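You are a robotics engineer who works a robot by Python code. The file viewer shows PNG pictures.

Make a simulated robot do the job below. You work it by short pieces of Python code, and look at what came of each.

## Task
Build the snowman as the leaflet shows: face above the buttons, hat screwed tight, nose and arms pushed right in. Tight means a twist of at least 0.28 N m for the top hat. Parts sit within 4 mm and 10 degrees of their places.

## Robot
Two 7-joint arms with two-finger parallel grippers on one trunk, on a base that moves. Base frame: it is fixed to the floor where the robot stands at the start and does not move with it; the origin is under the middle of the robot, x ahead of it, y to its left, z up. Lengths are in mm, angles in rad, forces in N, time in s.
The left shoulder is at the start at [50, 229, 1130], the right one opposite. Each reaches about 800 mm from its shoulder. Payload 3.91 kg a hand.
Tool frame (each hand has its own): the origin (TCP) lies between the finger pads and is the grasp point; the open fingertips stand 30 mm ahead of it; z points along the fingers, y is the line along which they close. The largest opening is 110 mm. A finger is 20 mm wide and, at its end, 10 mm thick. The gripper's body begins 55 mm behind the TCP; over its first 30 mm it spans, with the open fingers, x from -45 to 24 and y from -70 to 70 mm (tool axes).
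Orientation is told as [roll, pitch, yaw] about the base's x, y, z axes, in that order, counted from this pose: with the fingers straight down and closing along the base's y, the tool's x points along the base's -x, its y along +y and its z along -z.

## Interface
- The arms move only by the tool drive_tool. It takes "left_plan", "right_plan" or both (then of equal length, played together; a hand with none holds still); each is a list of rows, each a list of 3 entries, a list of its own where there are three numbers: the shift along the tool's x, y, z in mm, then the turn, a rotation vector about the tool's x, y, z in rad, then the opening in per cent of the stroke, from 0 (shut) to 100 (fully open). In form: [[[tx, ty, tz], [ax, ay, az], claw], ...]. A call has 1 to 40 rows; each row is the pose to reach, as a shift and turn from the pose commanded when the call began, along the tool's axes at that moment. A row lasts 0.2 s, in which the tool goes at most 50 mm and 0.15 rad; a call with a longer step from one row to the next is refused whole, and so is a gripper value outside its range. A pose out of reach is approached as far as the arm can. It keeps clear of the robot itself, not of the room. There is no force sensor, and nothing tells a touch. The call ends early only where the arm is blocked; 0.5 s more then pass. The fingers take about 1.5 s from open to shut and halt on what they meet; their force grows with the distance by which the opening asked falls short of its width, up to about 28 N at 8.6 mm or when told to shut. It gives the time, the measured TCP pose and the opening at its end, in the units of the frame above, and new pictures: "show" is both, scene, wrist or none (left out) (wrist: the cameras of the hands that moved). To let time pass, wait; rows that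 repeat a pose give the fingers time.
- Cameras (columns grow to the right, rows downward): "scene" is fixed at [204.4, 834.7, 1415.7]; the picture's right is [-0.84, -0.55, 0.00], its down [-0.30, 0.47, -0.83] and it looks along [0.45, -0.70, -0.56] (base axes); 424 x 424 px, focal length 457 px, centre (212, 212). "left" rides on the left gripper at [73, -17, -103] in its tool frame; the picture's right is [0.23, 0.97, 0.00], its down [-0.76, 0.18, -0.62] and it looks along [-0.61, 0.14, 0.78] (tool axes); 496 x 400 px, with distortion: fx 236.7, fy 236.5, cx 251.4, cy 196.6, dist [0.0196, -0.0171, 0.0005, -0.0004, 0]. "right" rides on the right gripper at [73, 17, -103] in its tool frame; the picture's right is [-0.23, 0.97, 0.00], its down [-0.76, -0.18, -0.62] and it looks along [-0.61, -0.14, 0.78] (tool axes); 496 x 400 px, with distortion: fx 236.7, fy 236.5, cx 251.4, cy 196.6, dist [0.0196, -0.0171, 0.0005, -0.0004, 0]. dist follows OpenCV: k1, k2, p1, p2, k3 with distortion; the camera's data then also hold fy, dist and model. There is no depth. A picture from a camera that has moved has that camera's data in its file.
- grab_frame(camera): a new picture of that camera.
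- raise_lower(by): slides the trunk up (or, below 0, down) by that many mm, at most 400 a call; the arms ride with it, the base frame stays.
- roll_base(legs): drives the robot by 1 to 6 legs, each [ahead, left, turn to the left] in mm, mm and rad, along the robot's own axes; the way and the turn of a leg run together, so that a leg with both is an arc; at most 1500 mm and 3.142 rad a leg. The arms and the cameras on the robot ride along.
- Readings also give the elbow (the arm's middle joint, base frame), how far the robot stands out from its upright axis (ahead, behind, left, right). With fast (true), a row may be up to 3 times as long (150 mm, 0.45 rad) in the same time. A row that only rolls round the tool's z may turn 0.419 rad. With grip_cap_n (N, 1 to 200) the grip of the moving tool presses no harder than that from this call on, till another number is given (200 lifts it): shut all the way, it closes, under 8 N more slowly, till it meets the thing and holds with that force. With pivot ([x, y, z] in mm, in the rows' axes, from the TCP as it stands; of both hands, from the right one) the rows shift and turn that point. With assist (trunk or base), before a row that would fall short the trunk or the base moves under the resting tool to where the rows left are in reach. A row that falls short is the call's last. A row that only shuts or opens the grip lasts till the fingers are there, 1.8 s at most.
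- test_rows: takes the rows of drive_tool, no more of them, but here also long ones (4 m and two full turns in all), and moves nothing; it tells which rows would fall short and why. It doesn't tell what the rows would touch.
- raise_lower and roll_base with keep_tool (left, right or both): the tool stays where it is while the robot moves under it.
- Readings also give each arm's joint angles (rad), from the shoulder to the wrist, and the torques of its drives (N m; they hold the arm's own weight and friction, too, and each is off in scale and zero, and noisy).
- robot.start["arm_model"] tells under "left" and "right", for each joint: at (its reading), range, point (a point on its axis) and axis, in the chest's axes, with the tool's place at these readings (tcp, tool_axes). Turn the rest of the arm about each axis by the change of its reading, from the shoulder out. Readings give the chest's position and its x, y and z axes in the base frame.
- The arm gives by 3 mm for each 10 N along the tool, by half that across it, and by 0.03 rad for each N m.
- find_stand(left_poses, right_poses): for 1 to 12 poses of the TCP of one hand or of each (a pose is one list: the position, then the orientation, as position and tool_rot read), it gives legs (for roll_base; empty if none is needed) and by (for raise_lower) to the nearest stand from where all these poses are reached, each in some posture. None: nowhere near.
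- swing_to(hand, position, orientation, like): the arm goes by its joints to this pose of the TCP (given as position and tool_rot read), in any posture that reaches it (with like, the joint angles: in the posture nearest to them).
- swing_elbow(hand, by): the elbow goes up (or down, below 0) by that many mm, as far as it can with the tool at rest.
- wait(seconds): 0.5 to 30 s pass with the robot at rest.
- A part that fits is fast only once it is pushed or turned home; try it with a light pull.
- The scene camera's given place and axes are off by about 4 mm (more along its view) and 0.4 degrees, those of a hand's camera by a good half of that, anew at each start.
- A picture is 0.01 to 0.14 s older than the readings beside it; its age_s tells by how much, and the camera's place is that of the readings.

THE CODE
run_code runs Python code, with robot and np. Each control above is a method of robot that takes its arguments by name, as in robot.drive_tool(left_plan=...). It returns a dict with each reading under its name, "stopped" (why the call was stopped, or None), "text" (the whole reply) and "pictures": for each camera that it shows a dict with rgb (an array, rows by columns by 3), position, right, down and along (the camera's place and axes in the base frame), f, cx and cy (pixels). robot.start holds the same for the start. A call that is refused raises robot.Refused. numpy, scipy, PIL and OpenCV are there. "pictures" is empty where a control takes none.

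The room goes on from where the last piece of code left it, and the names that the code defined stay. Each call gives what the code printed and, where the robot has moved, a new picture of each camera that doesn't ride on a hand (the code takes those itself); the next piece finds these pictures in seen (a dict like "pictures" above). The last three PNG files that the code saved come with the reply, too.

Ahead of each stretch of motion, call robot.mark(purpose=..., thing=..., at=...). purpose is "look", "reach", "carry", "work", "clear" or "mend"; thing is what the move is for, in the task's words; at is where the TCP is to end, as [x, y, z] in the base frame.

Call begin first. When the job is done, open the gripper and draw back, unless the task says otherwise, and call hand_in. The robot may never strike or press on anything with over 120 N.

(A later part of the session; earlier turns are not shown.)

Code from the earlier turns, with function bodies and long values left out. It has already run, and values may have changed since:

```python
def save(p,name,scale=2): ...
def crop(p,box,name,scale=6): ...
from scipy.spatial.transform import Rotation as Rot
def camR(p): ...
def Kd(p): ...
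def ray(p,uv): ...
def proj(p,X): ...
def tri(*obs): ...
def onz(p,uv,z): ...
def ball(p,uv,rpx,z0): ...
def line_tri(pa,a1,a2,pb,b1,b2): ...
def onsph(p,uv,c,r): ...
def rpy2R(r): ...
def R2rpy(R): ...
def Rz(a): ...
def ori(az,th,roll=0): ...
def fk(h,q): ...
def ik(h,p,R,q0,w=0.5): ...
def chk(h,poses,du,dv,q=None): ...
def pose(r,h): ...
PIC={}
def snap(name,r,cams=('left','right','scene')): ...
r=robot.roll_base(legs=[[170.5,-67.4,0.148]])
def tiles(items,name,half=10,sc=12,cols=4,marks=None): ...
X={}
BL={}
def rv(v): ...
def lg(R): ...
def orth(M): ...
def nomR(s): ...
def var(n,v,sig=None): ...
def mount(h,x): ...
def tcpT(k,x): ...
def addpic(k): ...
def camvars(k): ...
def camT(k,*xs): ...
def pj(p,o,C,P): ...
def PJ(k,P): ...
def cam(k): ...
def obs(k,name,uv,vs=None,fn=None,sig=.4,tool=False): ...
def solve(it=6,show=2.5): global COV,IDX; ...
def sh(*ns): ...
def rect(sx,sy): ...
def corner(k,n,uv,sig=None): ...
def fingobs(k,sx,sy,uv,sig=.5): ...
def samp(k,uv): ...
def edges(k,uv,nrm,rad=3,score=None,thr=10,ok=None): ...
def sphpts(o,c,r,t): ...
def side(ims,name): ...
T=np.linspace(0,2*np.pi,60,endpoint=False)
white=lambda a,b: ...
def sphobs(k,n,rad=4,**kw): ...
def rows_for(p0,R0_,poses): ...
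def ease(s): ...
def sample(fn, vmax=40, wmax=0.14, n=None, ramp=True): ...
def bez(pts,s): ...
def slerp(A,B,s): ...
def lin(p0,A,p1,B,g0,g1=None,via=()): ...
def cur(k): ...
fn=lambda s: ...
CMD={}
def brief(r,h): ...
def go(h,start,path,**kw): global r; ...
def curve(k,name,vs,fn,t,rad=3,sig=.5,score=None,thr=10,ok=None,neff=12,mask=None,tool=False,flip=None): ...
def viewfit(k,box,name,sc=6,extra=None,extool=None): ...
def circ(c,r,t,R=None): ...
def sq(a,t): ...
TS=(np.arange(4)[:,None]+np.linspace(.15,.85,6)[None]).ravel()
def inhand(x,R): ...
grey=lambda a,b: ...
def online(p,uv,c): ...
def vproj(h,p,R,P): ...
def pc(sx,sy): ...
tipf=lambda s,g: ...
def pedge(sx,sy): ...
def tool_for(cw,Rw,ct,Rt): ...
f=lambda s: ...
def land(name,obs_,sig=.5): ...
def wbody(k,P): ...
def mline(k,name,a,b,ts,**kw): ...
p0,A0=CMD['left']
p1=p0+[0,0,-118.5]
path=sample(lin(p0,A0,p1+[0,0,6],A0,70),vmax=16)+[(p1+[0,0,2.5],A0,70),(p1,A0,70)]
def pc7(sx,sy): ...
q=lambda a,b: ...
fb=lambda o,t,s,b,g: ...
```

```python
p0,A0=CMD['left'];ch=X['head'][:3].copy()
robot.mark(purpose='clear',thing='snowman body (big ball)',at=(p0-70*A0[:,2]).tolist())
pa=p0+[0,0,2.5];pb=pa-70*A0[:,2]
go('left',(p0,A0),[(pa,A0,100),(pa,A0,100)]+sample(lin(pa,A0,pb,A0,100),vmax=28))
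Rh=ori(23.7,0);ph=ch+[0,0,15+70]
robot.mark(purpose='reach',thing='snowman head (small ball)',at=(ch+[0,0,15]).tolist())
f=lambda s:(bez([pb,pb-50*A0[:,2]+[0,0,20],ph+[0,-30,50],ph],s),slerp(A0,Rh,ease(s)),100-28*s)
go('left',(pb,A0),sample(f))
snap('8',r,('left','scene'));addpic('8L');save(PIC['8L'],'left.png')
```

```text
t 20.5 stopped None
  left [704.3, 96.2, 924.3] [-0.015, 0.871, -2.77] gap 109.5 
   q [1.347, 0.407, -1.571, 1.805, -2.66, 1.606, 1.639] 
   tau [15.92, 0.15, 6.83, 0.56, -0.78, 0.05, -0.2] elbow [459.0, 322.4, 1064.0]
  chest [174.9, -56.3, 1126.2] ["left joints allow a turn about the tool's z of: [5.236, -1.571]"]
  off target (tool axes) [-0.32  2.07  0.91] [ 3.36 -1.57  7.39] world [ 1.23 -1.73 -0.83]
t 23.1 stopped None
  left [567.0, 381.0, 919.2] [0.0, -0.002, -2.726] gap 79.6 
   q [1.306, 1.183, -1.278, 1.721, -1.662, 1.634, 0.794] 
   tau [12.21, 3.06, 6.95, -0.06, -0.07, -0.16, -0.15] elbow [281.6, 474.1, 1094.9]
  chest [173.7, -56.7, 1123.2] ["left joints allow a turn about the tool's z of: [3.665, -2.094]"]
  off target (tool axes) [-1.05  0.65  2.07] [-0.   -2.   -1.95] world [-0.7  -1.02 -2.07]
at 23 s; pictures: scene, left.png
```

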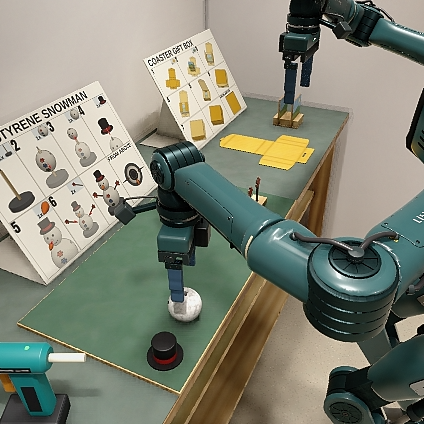

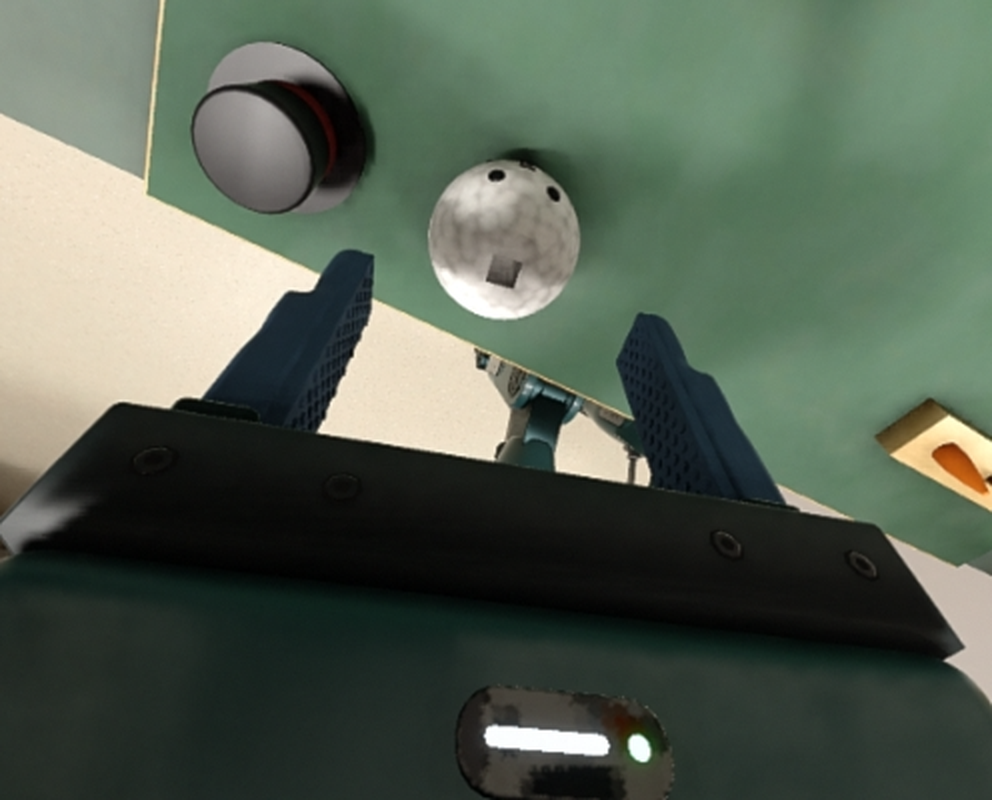

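```python
corner('8L','mFL',(147/2,193/2));corner('8L','r2',(876/2,438/2),.7)
solve()
var('headg',[23.7,5.3,26])
for rad in(3,1.5):
    curve('8L','head',['head'],lambda o,t,x:sphpts(o,x[:3],x[3],t),T,rad=rad,score=[-.5,0,-.5],thr=20,mask=lambda e:e[:,1]>92)
    for k in('8L','1L'): curve(k,'hhole',['head','headg'],lambda o,t,b,g:b[:3]+[0,0,g[2]]+sq(g[1],t)@Rz(g[0]).T,TS,rad=min(rad,2),score=[.33]*3,neff=24,sig=.4)
    BL['hh']=(['head','headg','headhole'],lambda b,g,h:(b[:3]+[0,0,g[2]]-h)/.1,False)
    solve()
var('hat',[*onz(cam('8L'),(251/2,148/2),845),20]);var('brim',[810,29.5])
print(X['hat'],tri((cam('8L'),(251/2,148/2)),(cam('1L'),(290+805/7,80+310/7)),(cam('0S'),(45+833/7,240+708/7))))
X['hat'][:3]=tri((cam('8L'),(251/2,148/2)),(cam('1L'),(290+805/7,80+310/7)),(cam('0S'),(45+833/7,240+708/7)))[0]
sh('head','headg','T8L')
for uv in[(496.5,175),(553,193.5),(528,166)]: print(onsph(cam('8L'),np.array(uv)/2,X['head'][:3],30))
viewfit('8L',(85,10,300,170),'a.png',6,extra=np.r_[circ(X['hat'][:3],20,T),circ(np.r_[X['hat'][:2],810],29.5,T)]);
```

```text
big ('pt', '8L', 'r2') [7.78 9.46]
  big ('pt', '8L', 'r2') [ 8.2  10.14]
  big ('pt', '8L', 'r2') [ 8.14 10.17]
[545.29 471.99 845.    20.  ] (array([543.57, 471.53, 843.04]), [1.3, 0.7, 0.9])
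head [567.52 381.84 836.7   29.79] +- [0.35 0.35 0.79 0.12]
headg [19.96  5.25 26.38] +- [1.34 0.06 0.39]
T8L [ 0.28  0.22  1.73  0.17  0.48 -0.14] +- [0.47 0.4  0.48 1.1  1.12 1.11]
(array([588.59, 400.82, 846.49]), np.float64(42.0), np.float64(19.0))
(array([595.73, 381.26, 846.88]), np.float64(-1.2), np.float64(19.8))
(array([595.72, 392.06, 836.12]), np.float64(19.9), np.float64(-1.1))
at 23 s; pictures: a.png
```

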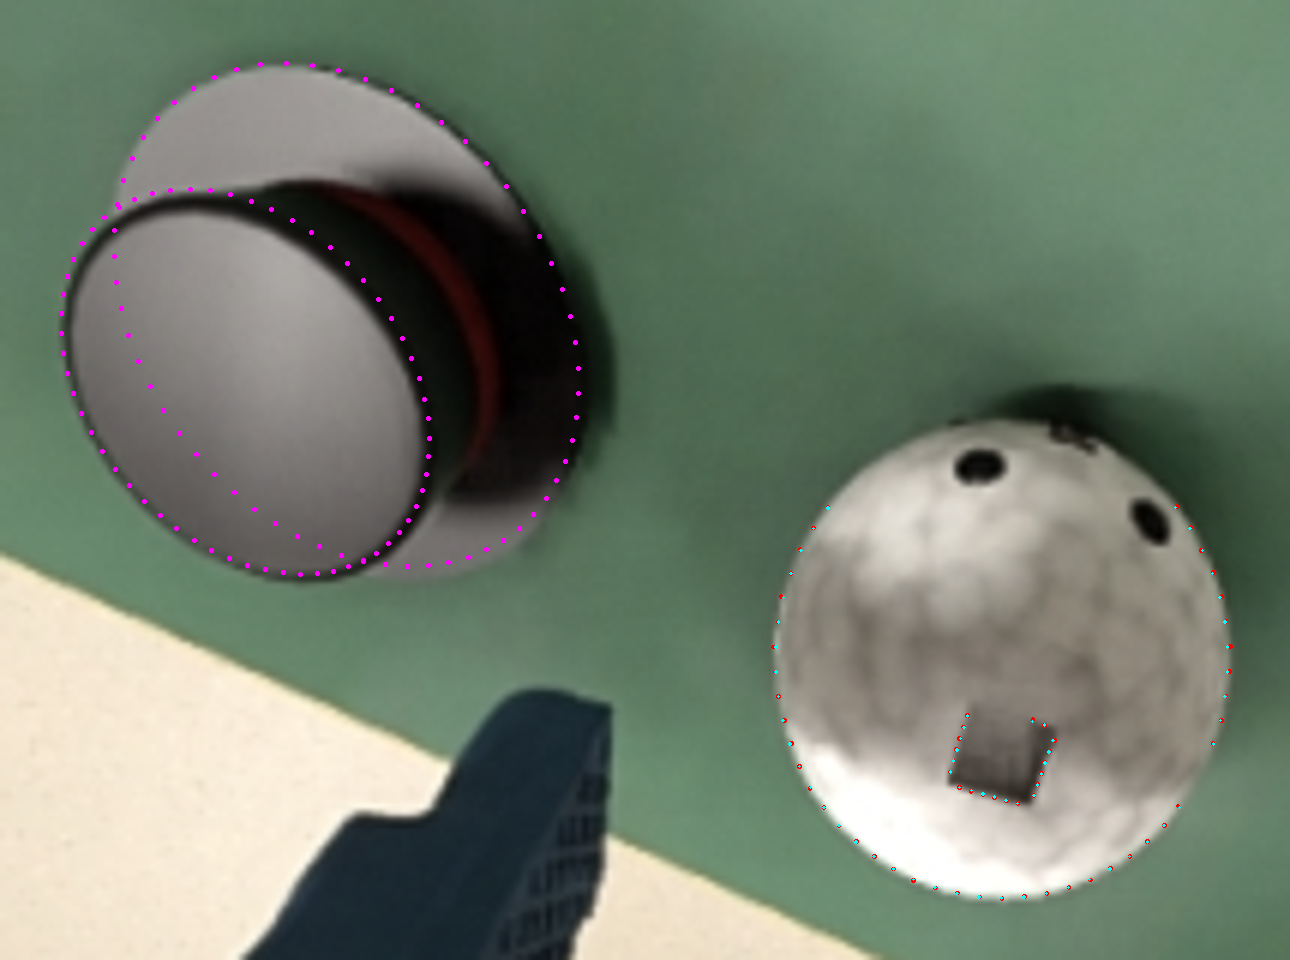

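```python
BL.pop(('pt','8L','r2'));BL['hyaw']=(['headg'],lambda g:(g[:1]-20.3)/.7,False);solve()
ch=X['head'][:3].copy();print(ch,X['headg'])
p0,A0=CMD['left'];pe,Ae=cur('8L');print(pe-p0)
Rh=ori(X['headg'][0],0);pg=ch+[0,0,14]-(pe-p0)*[1,1,0]
go('left',(p0,A0),sample(lin(p0,A0,pg,Rh,72),vmax=25)+[(pg,Rh,42)])
snap('9',r,('left','scene'));addpic('9L');save(PIC['9L'],'left.png')
```

```text
[567.56 381.87 836.51] [20.23  5.24 26.35]
[-0.48 -0.91 -0.9 ]
t 25.8 stopped None
  left [566.7, 381.3, 850.9] [-0.002, -0.007, -2.787] gap 58.4 
   q [1.215, 1.168, -1.374, 1.682, -1.721, 1.461, 0.723] 
   tau [12.2, 3.92, 6.31, 0.06, -0.05, -0.04, -0.13] elbow [283.3, 469.2, 1078.8]
  chest [173.8, -56.7, 1123.2] ["left joints allow a turn about the tool's z of: [3.665, -2.269]"]
  off target (tool axes) [-1.77  0.93 -0.39] [ 1.99 -7.   -1.47] world [-1.34 -1.48  0.39]
at 26 s; pictures: scene, left.png
```

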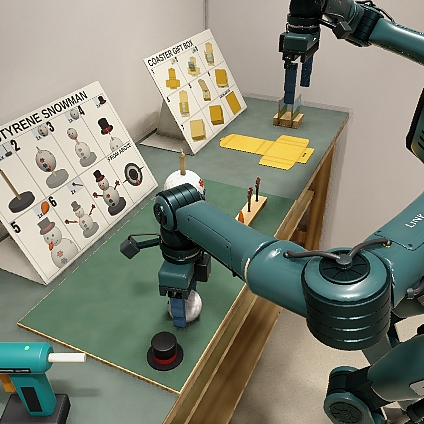

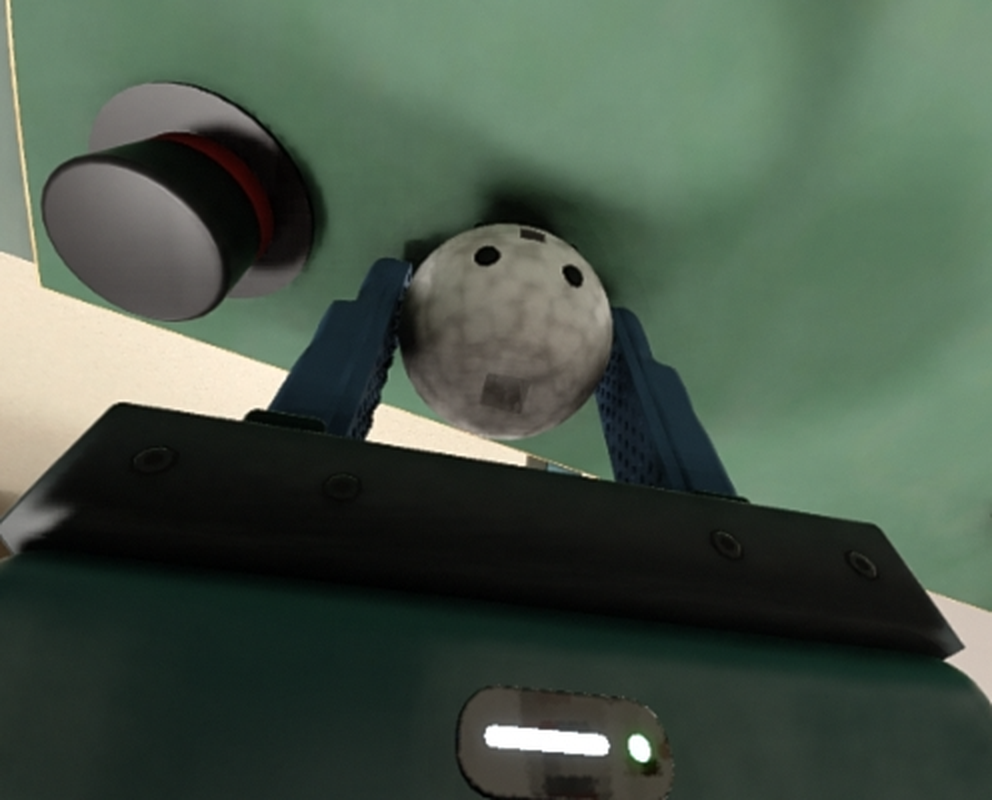

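```python
corner('9L','mFL',(41/2,286/2));solve()
RH=ori(0,0).T@Rz(0)
var('headH',[0,0,14,0,0,0],[5,.3,5,30,30,60]);var('eye',[21.5,19.3,30.3],[2,2,.5])
def eyeP(s,e): return e[2]*np.array([np.cos(np.radians(e[1]))*np.cos(np.radians(s*e[0])),np.cos(np.radians(e[1]))*np.sin(np.radians(s*e[0])),np.sin(np.radians(e[1]))])
for s,a,b in[(1,(496.5,175),(487,256)),(-1,(553,193.5),(572.5,276))]:
    obs('8L',f'eye{s}',np.array(a)/2,['head','headg','eye'],lambda h,g,e,s=s:h[:3]+Rz(g[0])@eyeP(s,e))
    obs('9L',f'eye{s}',np.array(b)/2,['headH','eye'],lambda h,e,s=s:h[:3]+inhand(h,RH)[1]@eyeP(s,e),tool=True)
BL['hsame']=(['T9L','headH','head'],lambda t,b,g:(tcpT('9L',t)[0]+tcpT('9L',t)[1]@b[:3]-g[:3])/[.8,.8,.3],False)
solve()
for rad in(3,1.5):
    curve('9L','head',['headH','head'],lambda o,t,b,g:sphpts(o,b[:3],g[3],t),T,rad=rad,thr=15,tool=True)
    curve('9L','hhole',['headH','headg'],lambda o,t,b,g:b[:3]+(sq(g[1],t)+[0,0,g[2]])@inhand(b,RH)[1].T,TS,rad=2,score=[.33]*3,thr=6,tool=True)
    solve()
# hat
for rad in(3,1.5):
    for k in('8L','9L','1L'):
        curve(k,'hat',['hat'],lambda o,t,x:circ(x[:3]-[0,0,.5],x[3],t),T,rad=rad,score=[0,1,-.3],thr=10,ok=lambda a,b:b[1]>b[0]+12 or b.min()>170)
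        curve(k,'brim',['hat','brim'],lambda o,t,x,b:circ(np.r_[x[:2],b[0]],b[1],t),T,rad=rad,score=[-.6,0,-.4],thr=8,ok=lambda a,b:a[0]>a[1]-4 and a[0]>75)
    solve()
sh('headH','head','eye','hat','brim','T9L')
viewfit('9L',(15,30,320,230),'a.png',4)
ct,Rt=inhand(X['headH'],RH);st=X['stand'][:3].copy();YAW=X['pole'][0]
p1,R1=tool_for(st+[0,0,149.5+28+12],Rz(YAW-180),ct,Rt);p0,A0=CMD['left']
E=ori(YAW-180,0).T@R1;a0=X['headg'][0];E0=ori(a0,0).T@A0
f=lambda s:(bez([p0,p0+[0,0,130],p1+[-60,90,30],p1],s),ori(a0+(YAW-180-a0)*np.clip((s-.08)/.92,0,1),0)@slerp(E0,E,s),42)
path=sample(f,vmax=35);print(len(path),robot.test_rows(left_plan=rows_for(p0,A0,path+sample(lin(p1,R1,p1-[0,0,75],R1,42))))['text'])
```

```text
headH [ 1.15 -0.04 14.6  -6.25 -8.41 -0.25] +- [0.37 0.16 0.68 6.04 9.96 6.28]
head [567.55 381.92 836.57  29.77] +- [0.31 0.31 0.68 0.11]
eye [21.59 20.43 30.07] +- [0.35 1.04 0.37]
hat [543.48 470.39 844.95  19.98] +- [0.38 0.46 0.7  0.12]
brim [812.76  29.7 ] +- [0.75 0.12]
T9L [-0.54  1.11  0.27  0.76 -1.23 -0.11] +- [0.41 0.35 0.4  1.08 1.11 1.11]
25 every row is in reach
at 26 s; pictures: scene, a.png
```

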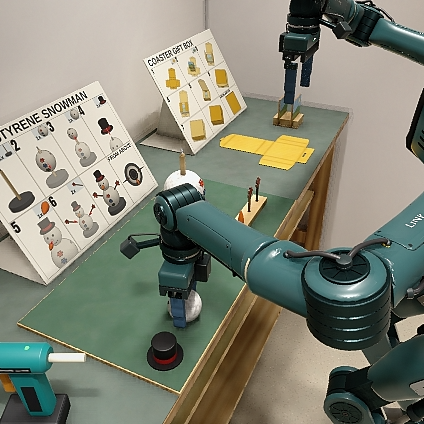

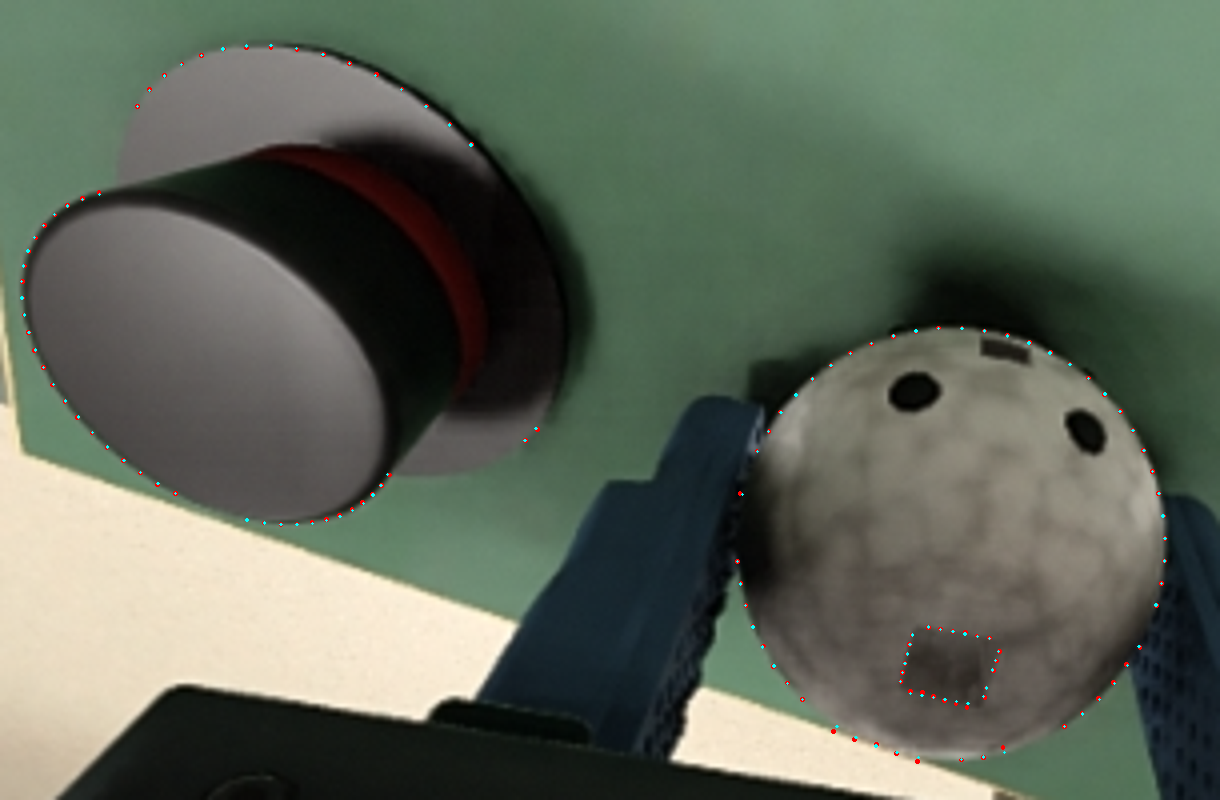

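```python
robot.mark(purpose='carry',thing='snowman head (small ball)',at=(st+[0,0,124]).tolist())
go('left',(p0,A0),path)
snap('10',r,('left','scene'));addpic('10L');save(PIC['10L'],'left.png');crop(PIC['10S'],(150,105,220,235),'a.png',8)
```

```text
t 31.3 stopped None
  left [760.2, 118.7, 1033.8] [-0.003, -0.008, 0.382] gap 58.4 
   q [1.677, 0.143, -1.408, 0.791, -1.625, 1.763, -2.25] 
   tau [18.59, 0.7, 4.85, -0.58, 0.08, -0.11, -0.17] elbow [492.1, 245.3, 1164.0]
  chest [175.3, -58.3, 1127.3] ["left joints allow a turn about the tool's z of: [0.698, -5.236]"]
  off target (tool axes) [ 1.07 -1.88  1.03] [-3.25  0.41  1.06] world [-0.28 -2.14 -1.03]
at 31 s; pictures: scene, left.png, a.png
```

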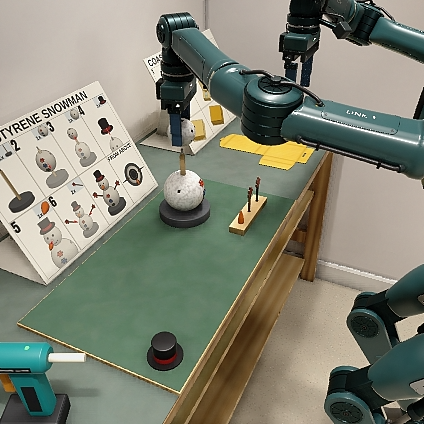

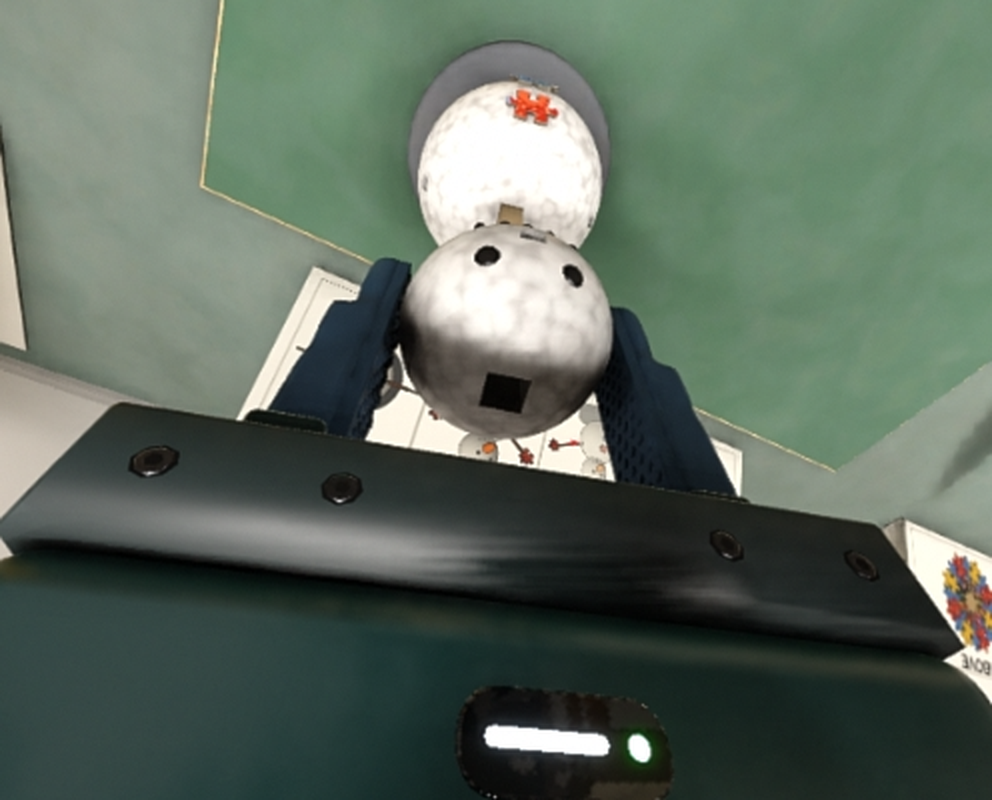

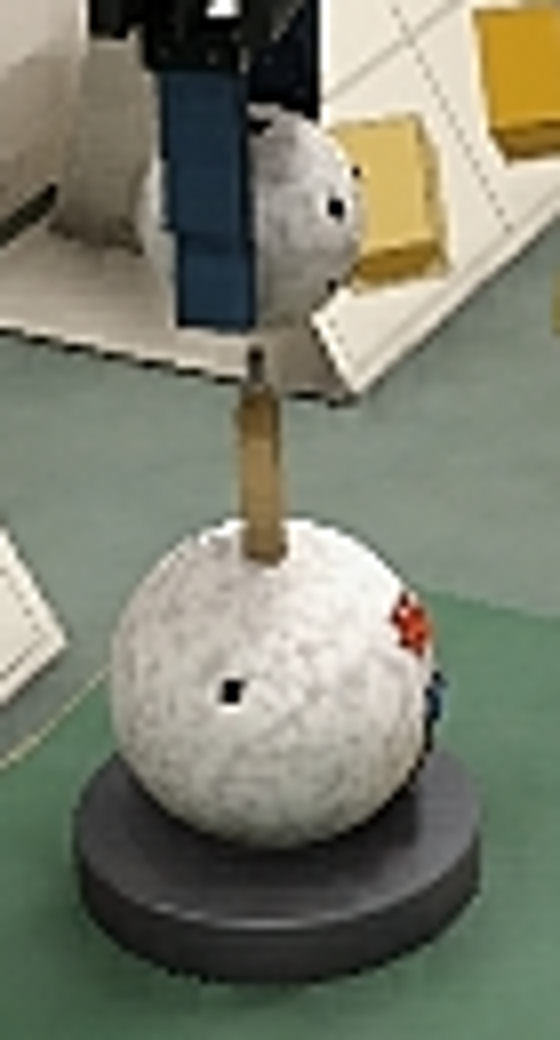

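```python
corner('10L','mBR',(202/2,186.5/2));corner('10L','mBL',(836/2,471/2));obs('10L','lfBR',(314/2,266/2),sig=.7)
var('b10',[0,0,43],[.3,.3,5]);solve()
for rad in(3,1.5):
    curve('10L','body',['stand','b10','body'],fb,T,rad=rad,score=[-.5,0,-.5],thr=25,ok=lambda a,b:a.min()>150 and b.max()<150,mask=lambda e:e[:,1]<112)
    curve('10S','body',['stand','b10','body'],fb,T,rad=rad,score=[-.5,0,-.5],thr=25,ok=lambda a,b:a.min()>90 and b.max()<160,mask=lambda e:(e[:,0]<199))
    curve('10L','stand',['stand'],lambda o,t,x:circ(x[:3]-[0,0,1],x[3]+1,t),T,rad=rad,score=[-.2,.3,-.8],thr=8,ok=lambda a,b:a[2]>a[1]-3 and b[1]>b[2]+8,mask=lambda e:e[:,1]<85)
    curve('10L','hhole',['headH','headg'],lambda o,t,b,g:b[:3]+(sq(g[1],t)+[0,0,g[2]])@inhand(b,RH)[1].T,TS,rad=2,score=[.33]*3,thr=6,tool=True)
    solve()
for s,b in[(1,(487,256)),(-1,(572.5,276))]: obs('10L',f'eye{s}',np.array(b)/2,['headH','eye'],lambda h,e,s=s:h[:3]+inhand(h,RH)[1]@eyeP(s,e),tool=True)
solve()
sh('b10','b7','stand','headH','T10L','pole')
def whead(k,P): 
    a,A=cur(k);b=X['headH'];return a+A@(b[:3]+inhand(b,RH)[1]@np.array(P,float))
print('bottom',whead('10L',[0,0,-26.4])-X['stand'][:3],'top',whead('10L',[0,0,26.4])-X['stand'][:3],Rot.from_matrix(cur('10L')[1]@inhand(X['headH'],RH)[1]).as_euler('xyz',degrees=True))
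g=X['pole'];s=X['stand'][:3]
ex=[s+Rz(g[0])@[-5,y,z] for y in(-5,5) for z in(85,95,105)]
side([viewfit('10L',(195,12,315,130),None,6,extra=ex),viewfit('10S',(155,110,215,232),None,7,extra=np.r_[sphpts(camT('10S')[0],whead('10L',[0,0,0]),29.8,T),[whead('10L',eyeP(-1,X['eye']))]])],'a.png')
```

```text
b10 [-0.22  0.02 44.  ] +- [0.22 0.21 0.69]
b7 [-0.31  0.1  44.3 ] +- [0.3  0.28 0.65]
stand [760.02 120.31 830.25  58.75] +- [0.47 0.32 0.88 0.17]
headH [ 1.14 -0.05 14.76 -6.18 -7.73 -0.61] +- [0.36 0.16 0.66 5.33 9.32 5.15]
T10L [ 0.07  0.19 -0.12 -1.26 -0.96  0.62] +- [0.41 0.38 0.49 1.02 1.07 1.04]
pole [ 21.95   4.95 133.27 149.81] +- [0.46 0.06 0.69 0.72]
bottom [ -0.65  -1.86 162.27] top [ -0.65  -1.96 215.07] [  -0.1     0.04 -158.11]
at 31 s; pictures: a.png
```

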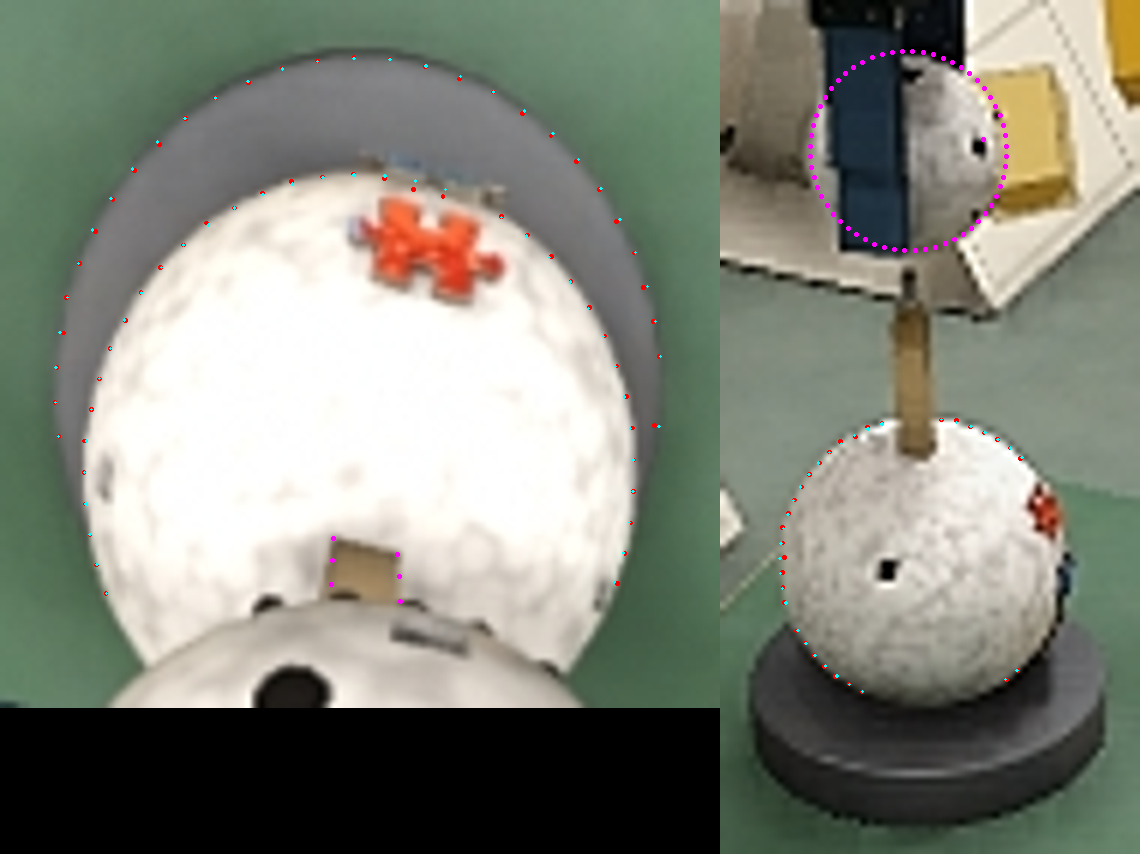

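```python
p0,A0=CMD['left'];p1=p0+[0.6,1.7,-36]
go('left',(p0,A0),sample(lin(p0,A0,p1,A0,42,via=[p0+[.9,2.6,-8]]),vmax=6))
snap('11',r,('left','scene'));addpic('11L');save(PIC['11L'],'left.png')
```

```text
t 33.3 stopped None
  left [761.7, 120.5, 996.7] [-0.007, -0.007, 0.383] gap 58.4 
   q [1.616, 0.171, -1.424, 0.838, -1.641, 1.705, -2.236] 
   tau [18.59, 1.51, 3.96, -1.45, -0.43, 0.25, -0.18] elbow [490.6, 255.5, 1145.4]
  chest [175.3, -58.7, 1127.3] ["left joints allow a turn about the tool's z of: [0.698, -5.236]"]
  off target (tool axes) [ 0.21 -2.11  2.14] [0.75 1.4  0.05] world [ 0.62 -2.04 -2.13]
at 33 s; pictures: scene, left.png
```

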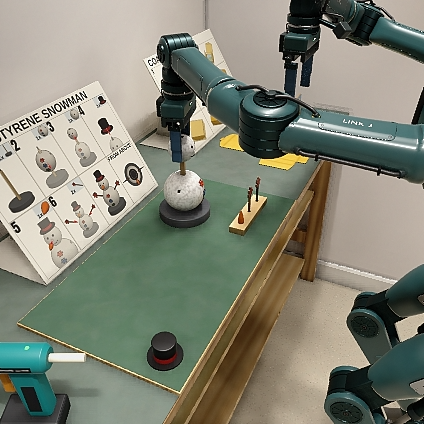

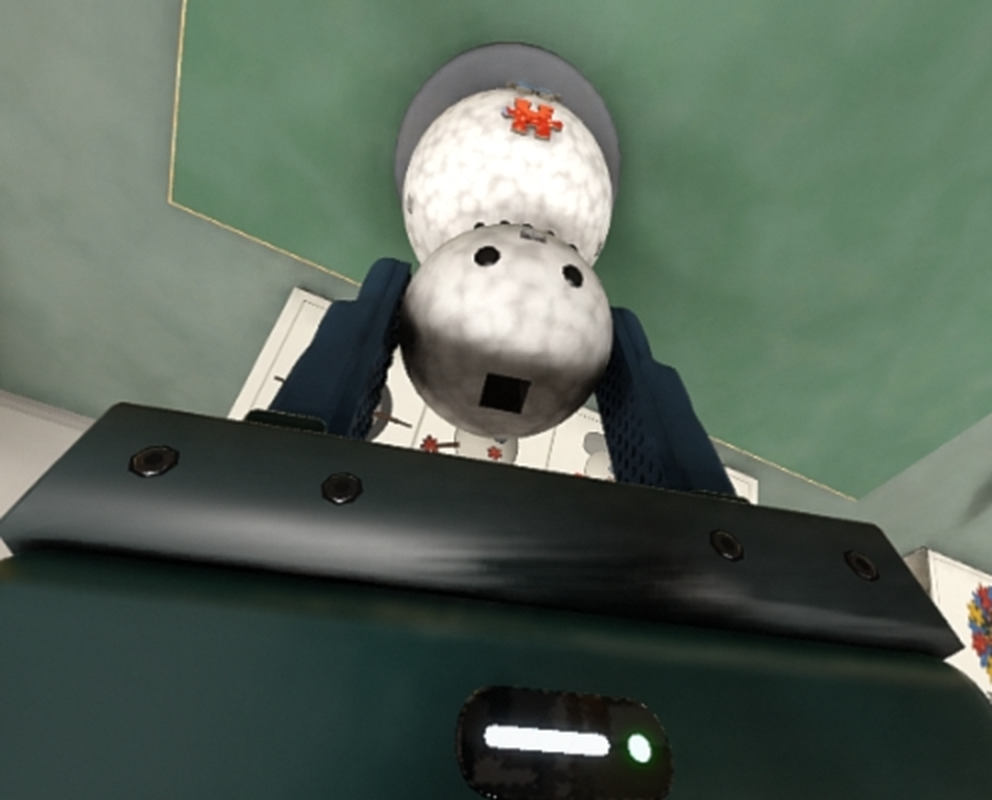

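```python
p0,A0=CMD['left'];p1=np.r_[p0[:2],954.0]
go('left',(p0,A0),sample(lin(p0,A0,p1+[0,0,6],A0,42),vmax=12)+[(p1+[0,0,2.5],A0,42),(p1,A0,42)])
snap('12',r,('left','scene'));addpic('12L');save(PIC['12L'],'left.png');crop(PIC['12S'],(150,125,220,235),'a.png',8)
```

```text
t 35.0 stopped None
  left [760.4, 121.1, 958.6] [-0.008, -0.013, 0.385] gap 58.4 
   q [1.555, 0.183, -1.447, 0.867, -1.667, 1.641, -2.222] 
   tau [13.28, 1.66, 1.82, -0.44, -0.15, 0.14, -0.14] elbow [492.3, 257.5, 1126.5]
  chest [173.0, -56.9, 1127.8] ["left joints allow a turn about the tool's z of: [0.698, -5.236]"]
  off target (tool axes) [ 1.14 -1.11 -4.6 ] [ 1.73 -4.61 -1.91] world [-0.68 -1.44  4.6 ]
at 35 s; pictures: scene, left.png, a.png
```

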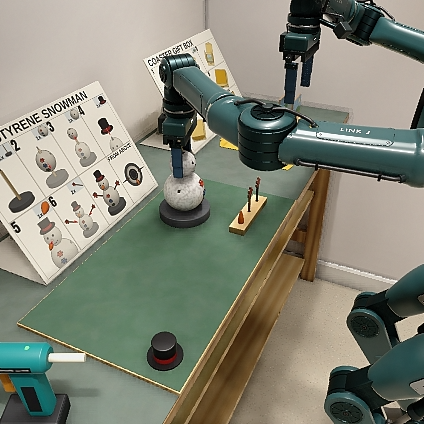

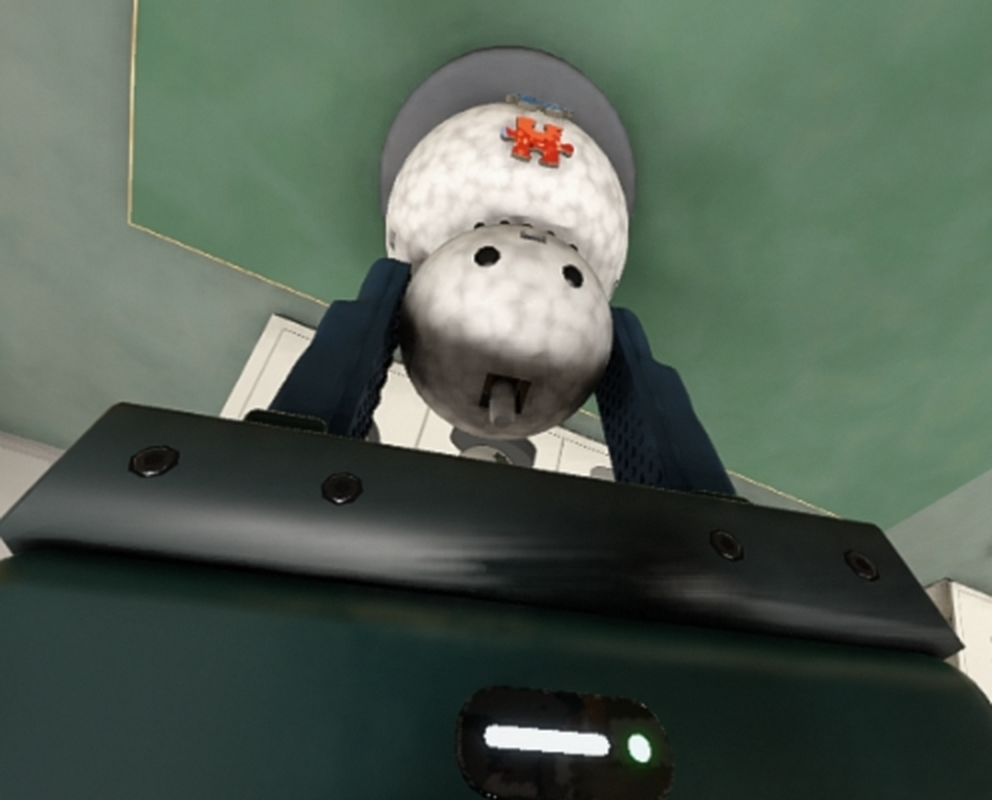

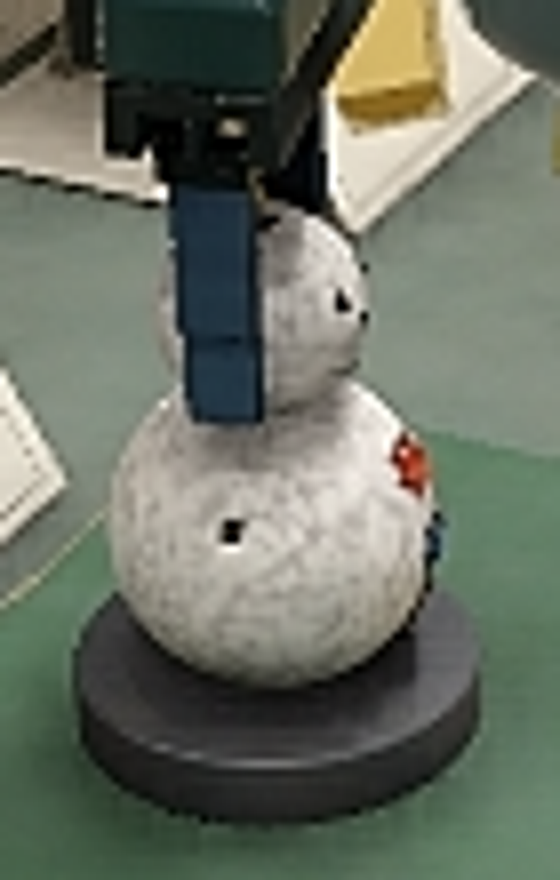

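```python
corner('12L','mBR',(129/2,223.5/2));obs('12L','lfBR',(273/2,313/2),sig=.7)
corner('11L','mBR',(169/2,203.5/2));obs('11L','lfBR',(297/2,287/2),sig=.7);corner('11L','mBL',(858/2,500/2))
var('b12',[0,0,43],[.3,.3,5]);var('h12',[0,0,112],[.3,.3,5]);solve()
for rad in(3,1.5):
    for k,b in(('12L','b12'),('11L','b10')):
        curve(k,'body',['stand',b,'body'],fb,T,rad=rad,score=[-.5,0,-.5],thr=25,ok=lambda a,b:a.min()>130 and b.max()<150,mask=lambda e:e[:,1]<128)
        curve(k,'stand',['stand'],lambda o,t,x:circ(x[:3]-[0,0,1],x[3]+1,t),T,rad=rad,score=[-.2,.3,-.8],thr=8,ok=lambda a,b:a[2]>a[1]-3 and b[1]>b[2]+8,mask=lambda e:e[:,1]<85)
    curve('12S','body',['stand','b12','body'],fb,T,rad=rad,score=[-.5,0,-.5],thr=25,ok=lambda a,b:a.min()>90 and b.max()<160,mask=lambda e:(e[:,0]<199)&(e[:,1]>178))
    BL['h12']=(['T12L','headH','stand','h12'],lambda t,b,s,h:(tcpT('12L',t)[0]+tcpT('12L',t)[1]@b[:3]-s[:3]-h)/.2,False)
    solve()
sh('b10','b12','h12','stand','pole','T12L')
s=X['stand'][:3];g=X['pole']
side([viewfit('12L',(230,175,275,222),None,16,extra=np.r_[circ(s+[0,0,g[3]],2.4,T[::4]),[s+Rz(g[0])@[a,b,g[2]] for a in(-5,5) for b in(-5,5)]]),viewfit('12L',(250,108,285,128),None,16)],'a.png')
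# top of the wooden chamfer, from the close view
k='7L'
for uv,sx,sy in[((280+400/8,215/8),-1,1),((280+655/8,297/8),-1,-1)]:
    for hw in(2.5,2.75,3): print(hw,online(cam(k),uv,s+Rz(g[0])@[sx*hw,sy*hw,0])-s-Rz(g[0])@[sx*hw,sy*hw,0])
```

```text
b10 [-0.18  0.07 44.27] +- [0.18 0.17 0.64]
b12 [-0.11  0.12 43.83] +- [0.19 0.17 0.71]
h12 [ -0.15   0.07 114.13] +- [0.24 0.22 0.77]
stand [760.21 120.37 829.85  58.56] +- [0.37 0.26 0.83 0.15]
pole [ 21.93   4.95 133.62 150.17] +- [0.46 0.06 0.66 0.69]
T12L [ 0.35 -0.15  0.34  0.62  1.06 -0.44] +- [0.33 0.3  0.47 1.04 1.04 1.06]
2.5 [ -0.02   0.39 138.46]
2.75 [ -0.01   0.24 138.7 ]
3 [ -0.     0.08 138.95]
2.5 [ -0.05  -0.6  138.64]
2.75 [ -0.02  -0.26 138.72]
3 [  0.01   0.07 138.8 ]
at 35 s; pictures: a.png
```

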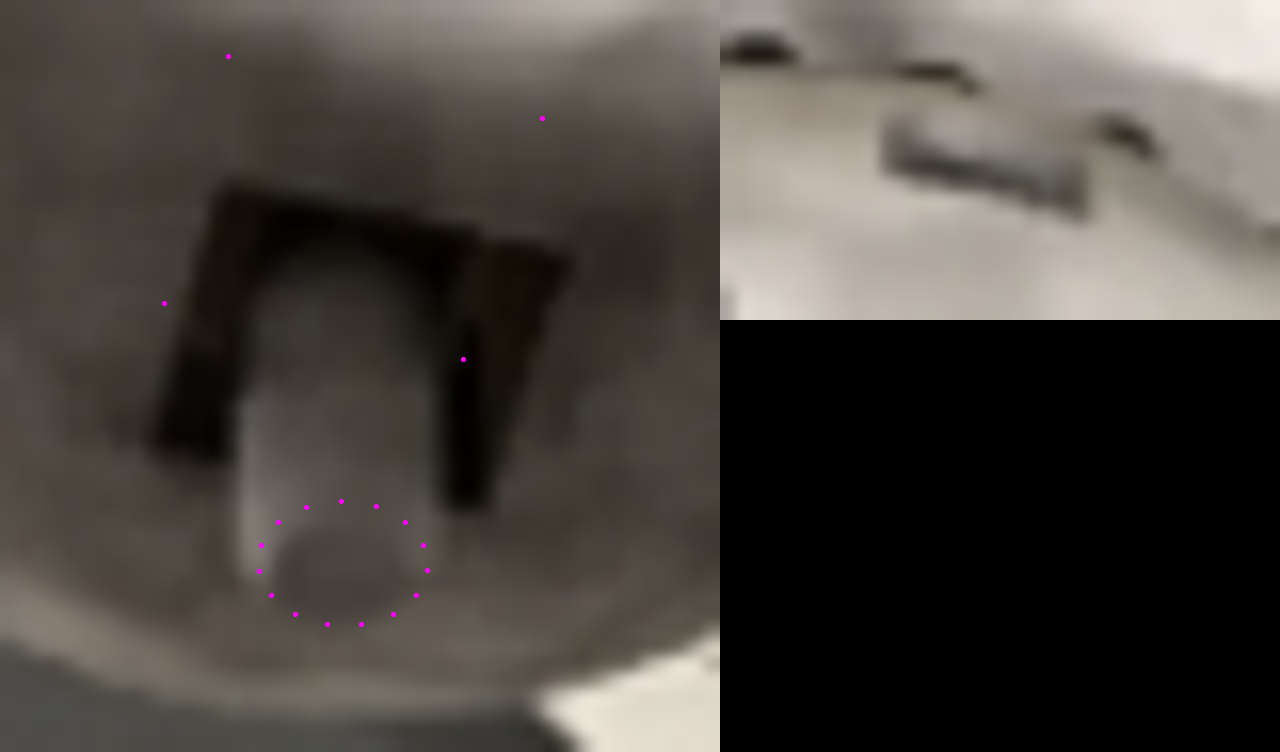

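```python
crop(PIC['5L'],(295,0,395,80),'a.png',10)
side([viewfit('6L',(320,0,390,45),None,10),viewfit('0S',(88,92,128,155),None,12)],'b.png')
```

```text
at 35 s; pictures: a.png, b.png
```

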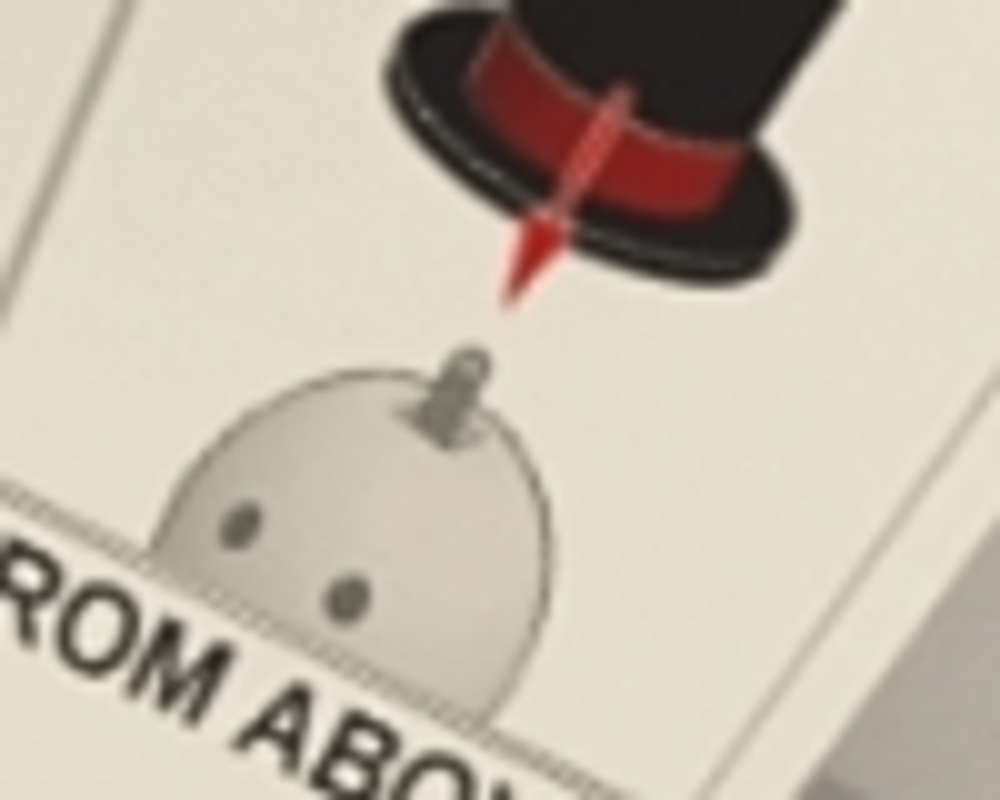

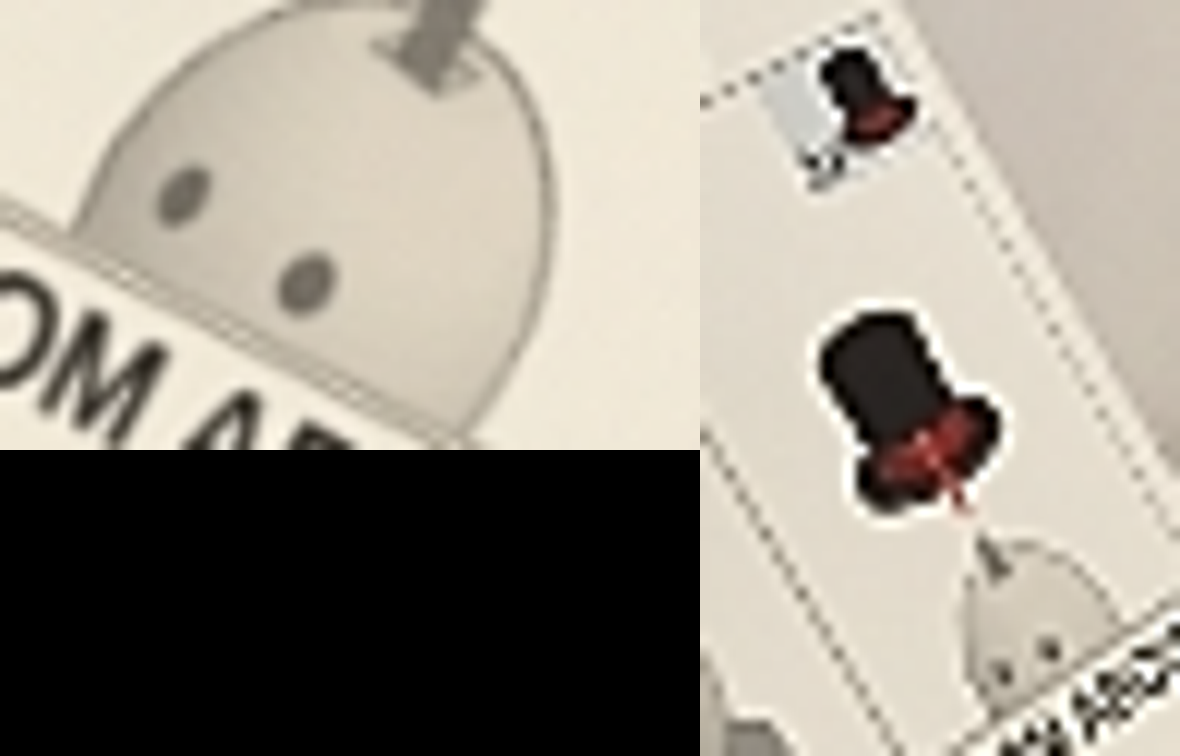

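```python
print('gun base',onz(cam('1L'),(845/2,430/2),806),onz(cam('1L'),(853/2,356/2),825),'stick',tri((cam('0S'),(256/3,1072/3)),(cam('0L'),(950/2,497/2))),'body',tri((cam('0S'),(80/3,1045/3)),(cam('0L'),(948/2,573/2))))
hc=X['hat'][:3].copy()
p0,A0=CMD['left'];pa=p0+[0,0,4.5];pb=pa+[0,0,68]
a0=np.degrees(np.arctan2(A0[1,0],A0[0,0]));E0=ori(a0,0).T@A0;print(a0)
ph=np.r_[hc[:2],852.5+60]
f=lambda s:(bez([pb,pb+[-20,30,30],ph+[20,-40,90],ph],s),ori(a0+(8-a0)*s,0)@slerp(E0,np.eye(3),s),72-10*s)
path=sample(f);print(len(path),robot.test_rows(left_plan=rows_for(p0,A0,[(pb,A0,72)]+path))['text'])
```

```text
gun base [682.77 670.06 806.  ] [605.38 586.84 825.  ] stick (array([554.28, 607.95, 940.43]), [0.1, 0.1]) body (array([613.64, 646.99, 958.9 ]), [0.5, 0.5])
-158.05229999046466
22 every row is in reach
at 35 s; pictures: scene
```

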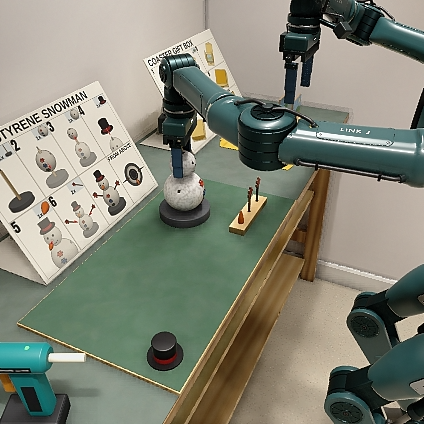

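```python
robot.mark(purpose='clear',thing='snowman head (small ball)',at=pb.tolist())
go('left',(p0,A0),[(pa,A0,72),(pa,A0,72)]+sample(lin(pa,A0,pb,A0,72),vmax=30))
robot.mark(purpose='reach',thing='top hat',at=[hc[0],hc[1],852.5])
go('left',(pb,A0),path)
snap('13',r,('left','scene'));addpic('13L');save(PIC['13L'],'left.png')
```

```text
t 36.7 stopped None
  left [760.6, 120.6, 1025.8] [-0.004, -0.008, 0.381] gap 79.6 
   q [1.667, 0.148, -1.417, 0.796, -1.625, 1.749, -2.251] 
   tau [18.74, 1.52, 4.62, -0.29, 0.02, -0.05, -0.09] elbow [490.5, 248.2, 1162.0]
  chest [173.3, -57.1, 1128.3] ["left joints allow a turn about the tool's z of: [0.698, -5.236]"]
  off target (tool axes) [ 1.18 -1.62  0.7 ] [-2.24  0.42  2.06] world [-0.48 -1.94 -0.7 ]
t 41.7 stopped None
  left [544.0, 470.7, 911.6] [-0.001, 0.001, -3.002] gap 68.0 
   q [1.34, 1.319, -1.372, 1.576, -1.628, 1.546, 0.25] 
   tau [11.18, 3.64, 6.58, -0.17, -0.09, -0.03, -0.23] elbow [242.4, 482.9, 1109.6]
  chest [173.3, -57.1, 1128.3] ["left joints allow a turn about the tool's z of: [3.142, -2.618]"]
  off target (tool axes) [0.4  0.11 0.9 ] [1.   1.   0.03] world [ 0.41 -0.05 -0.9 ]
at 42 s; pictures: scene, left.png
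```

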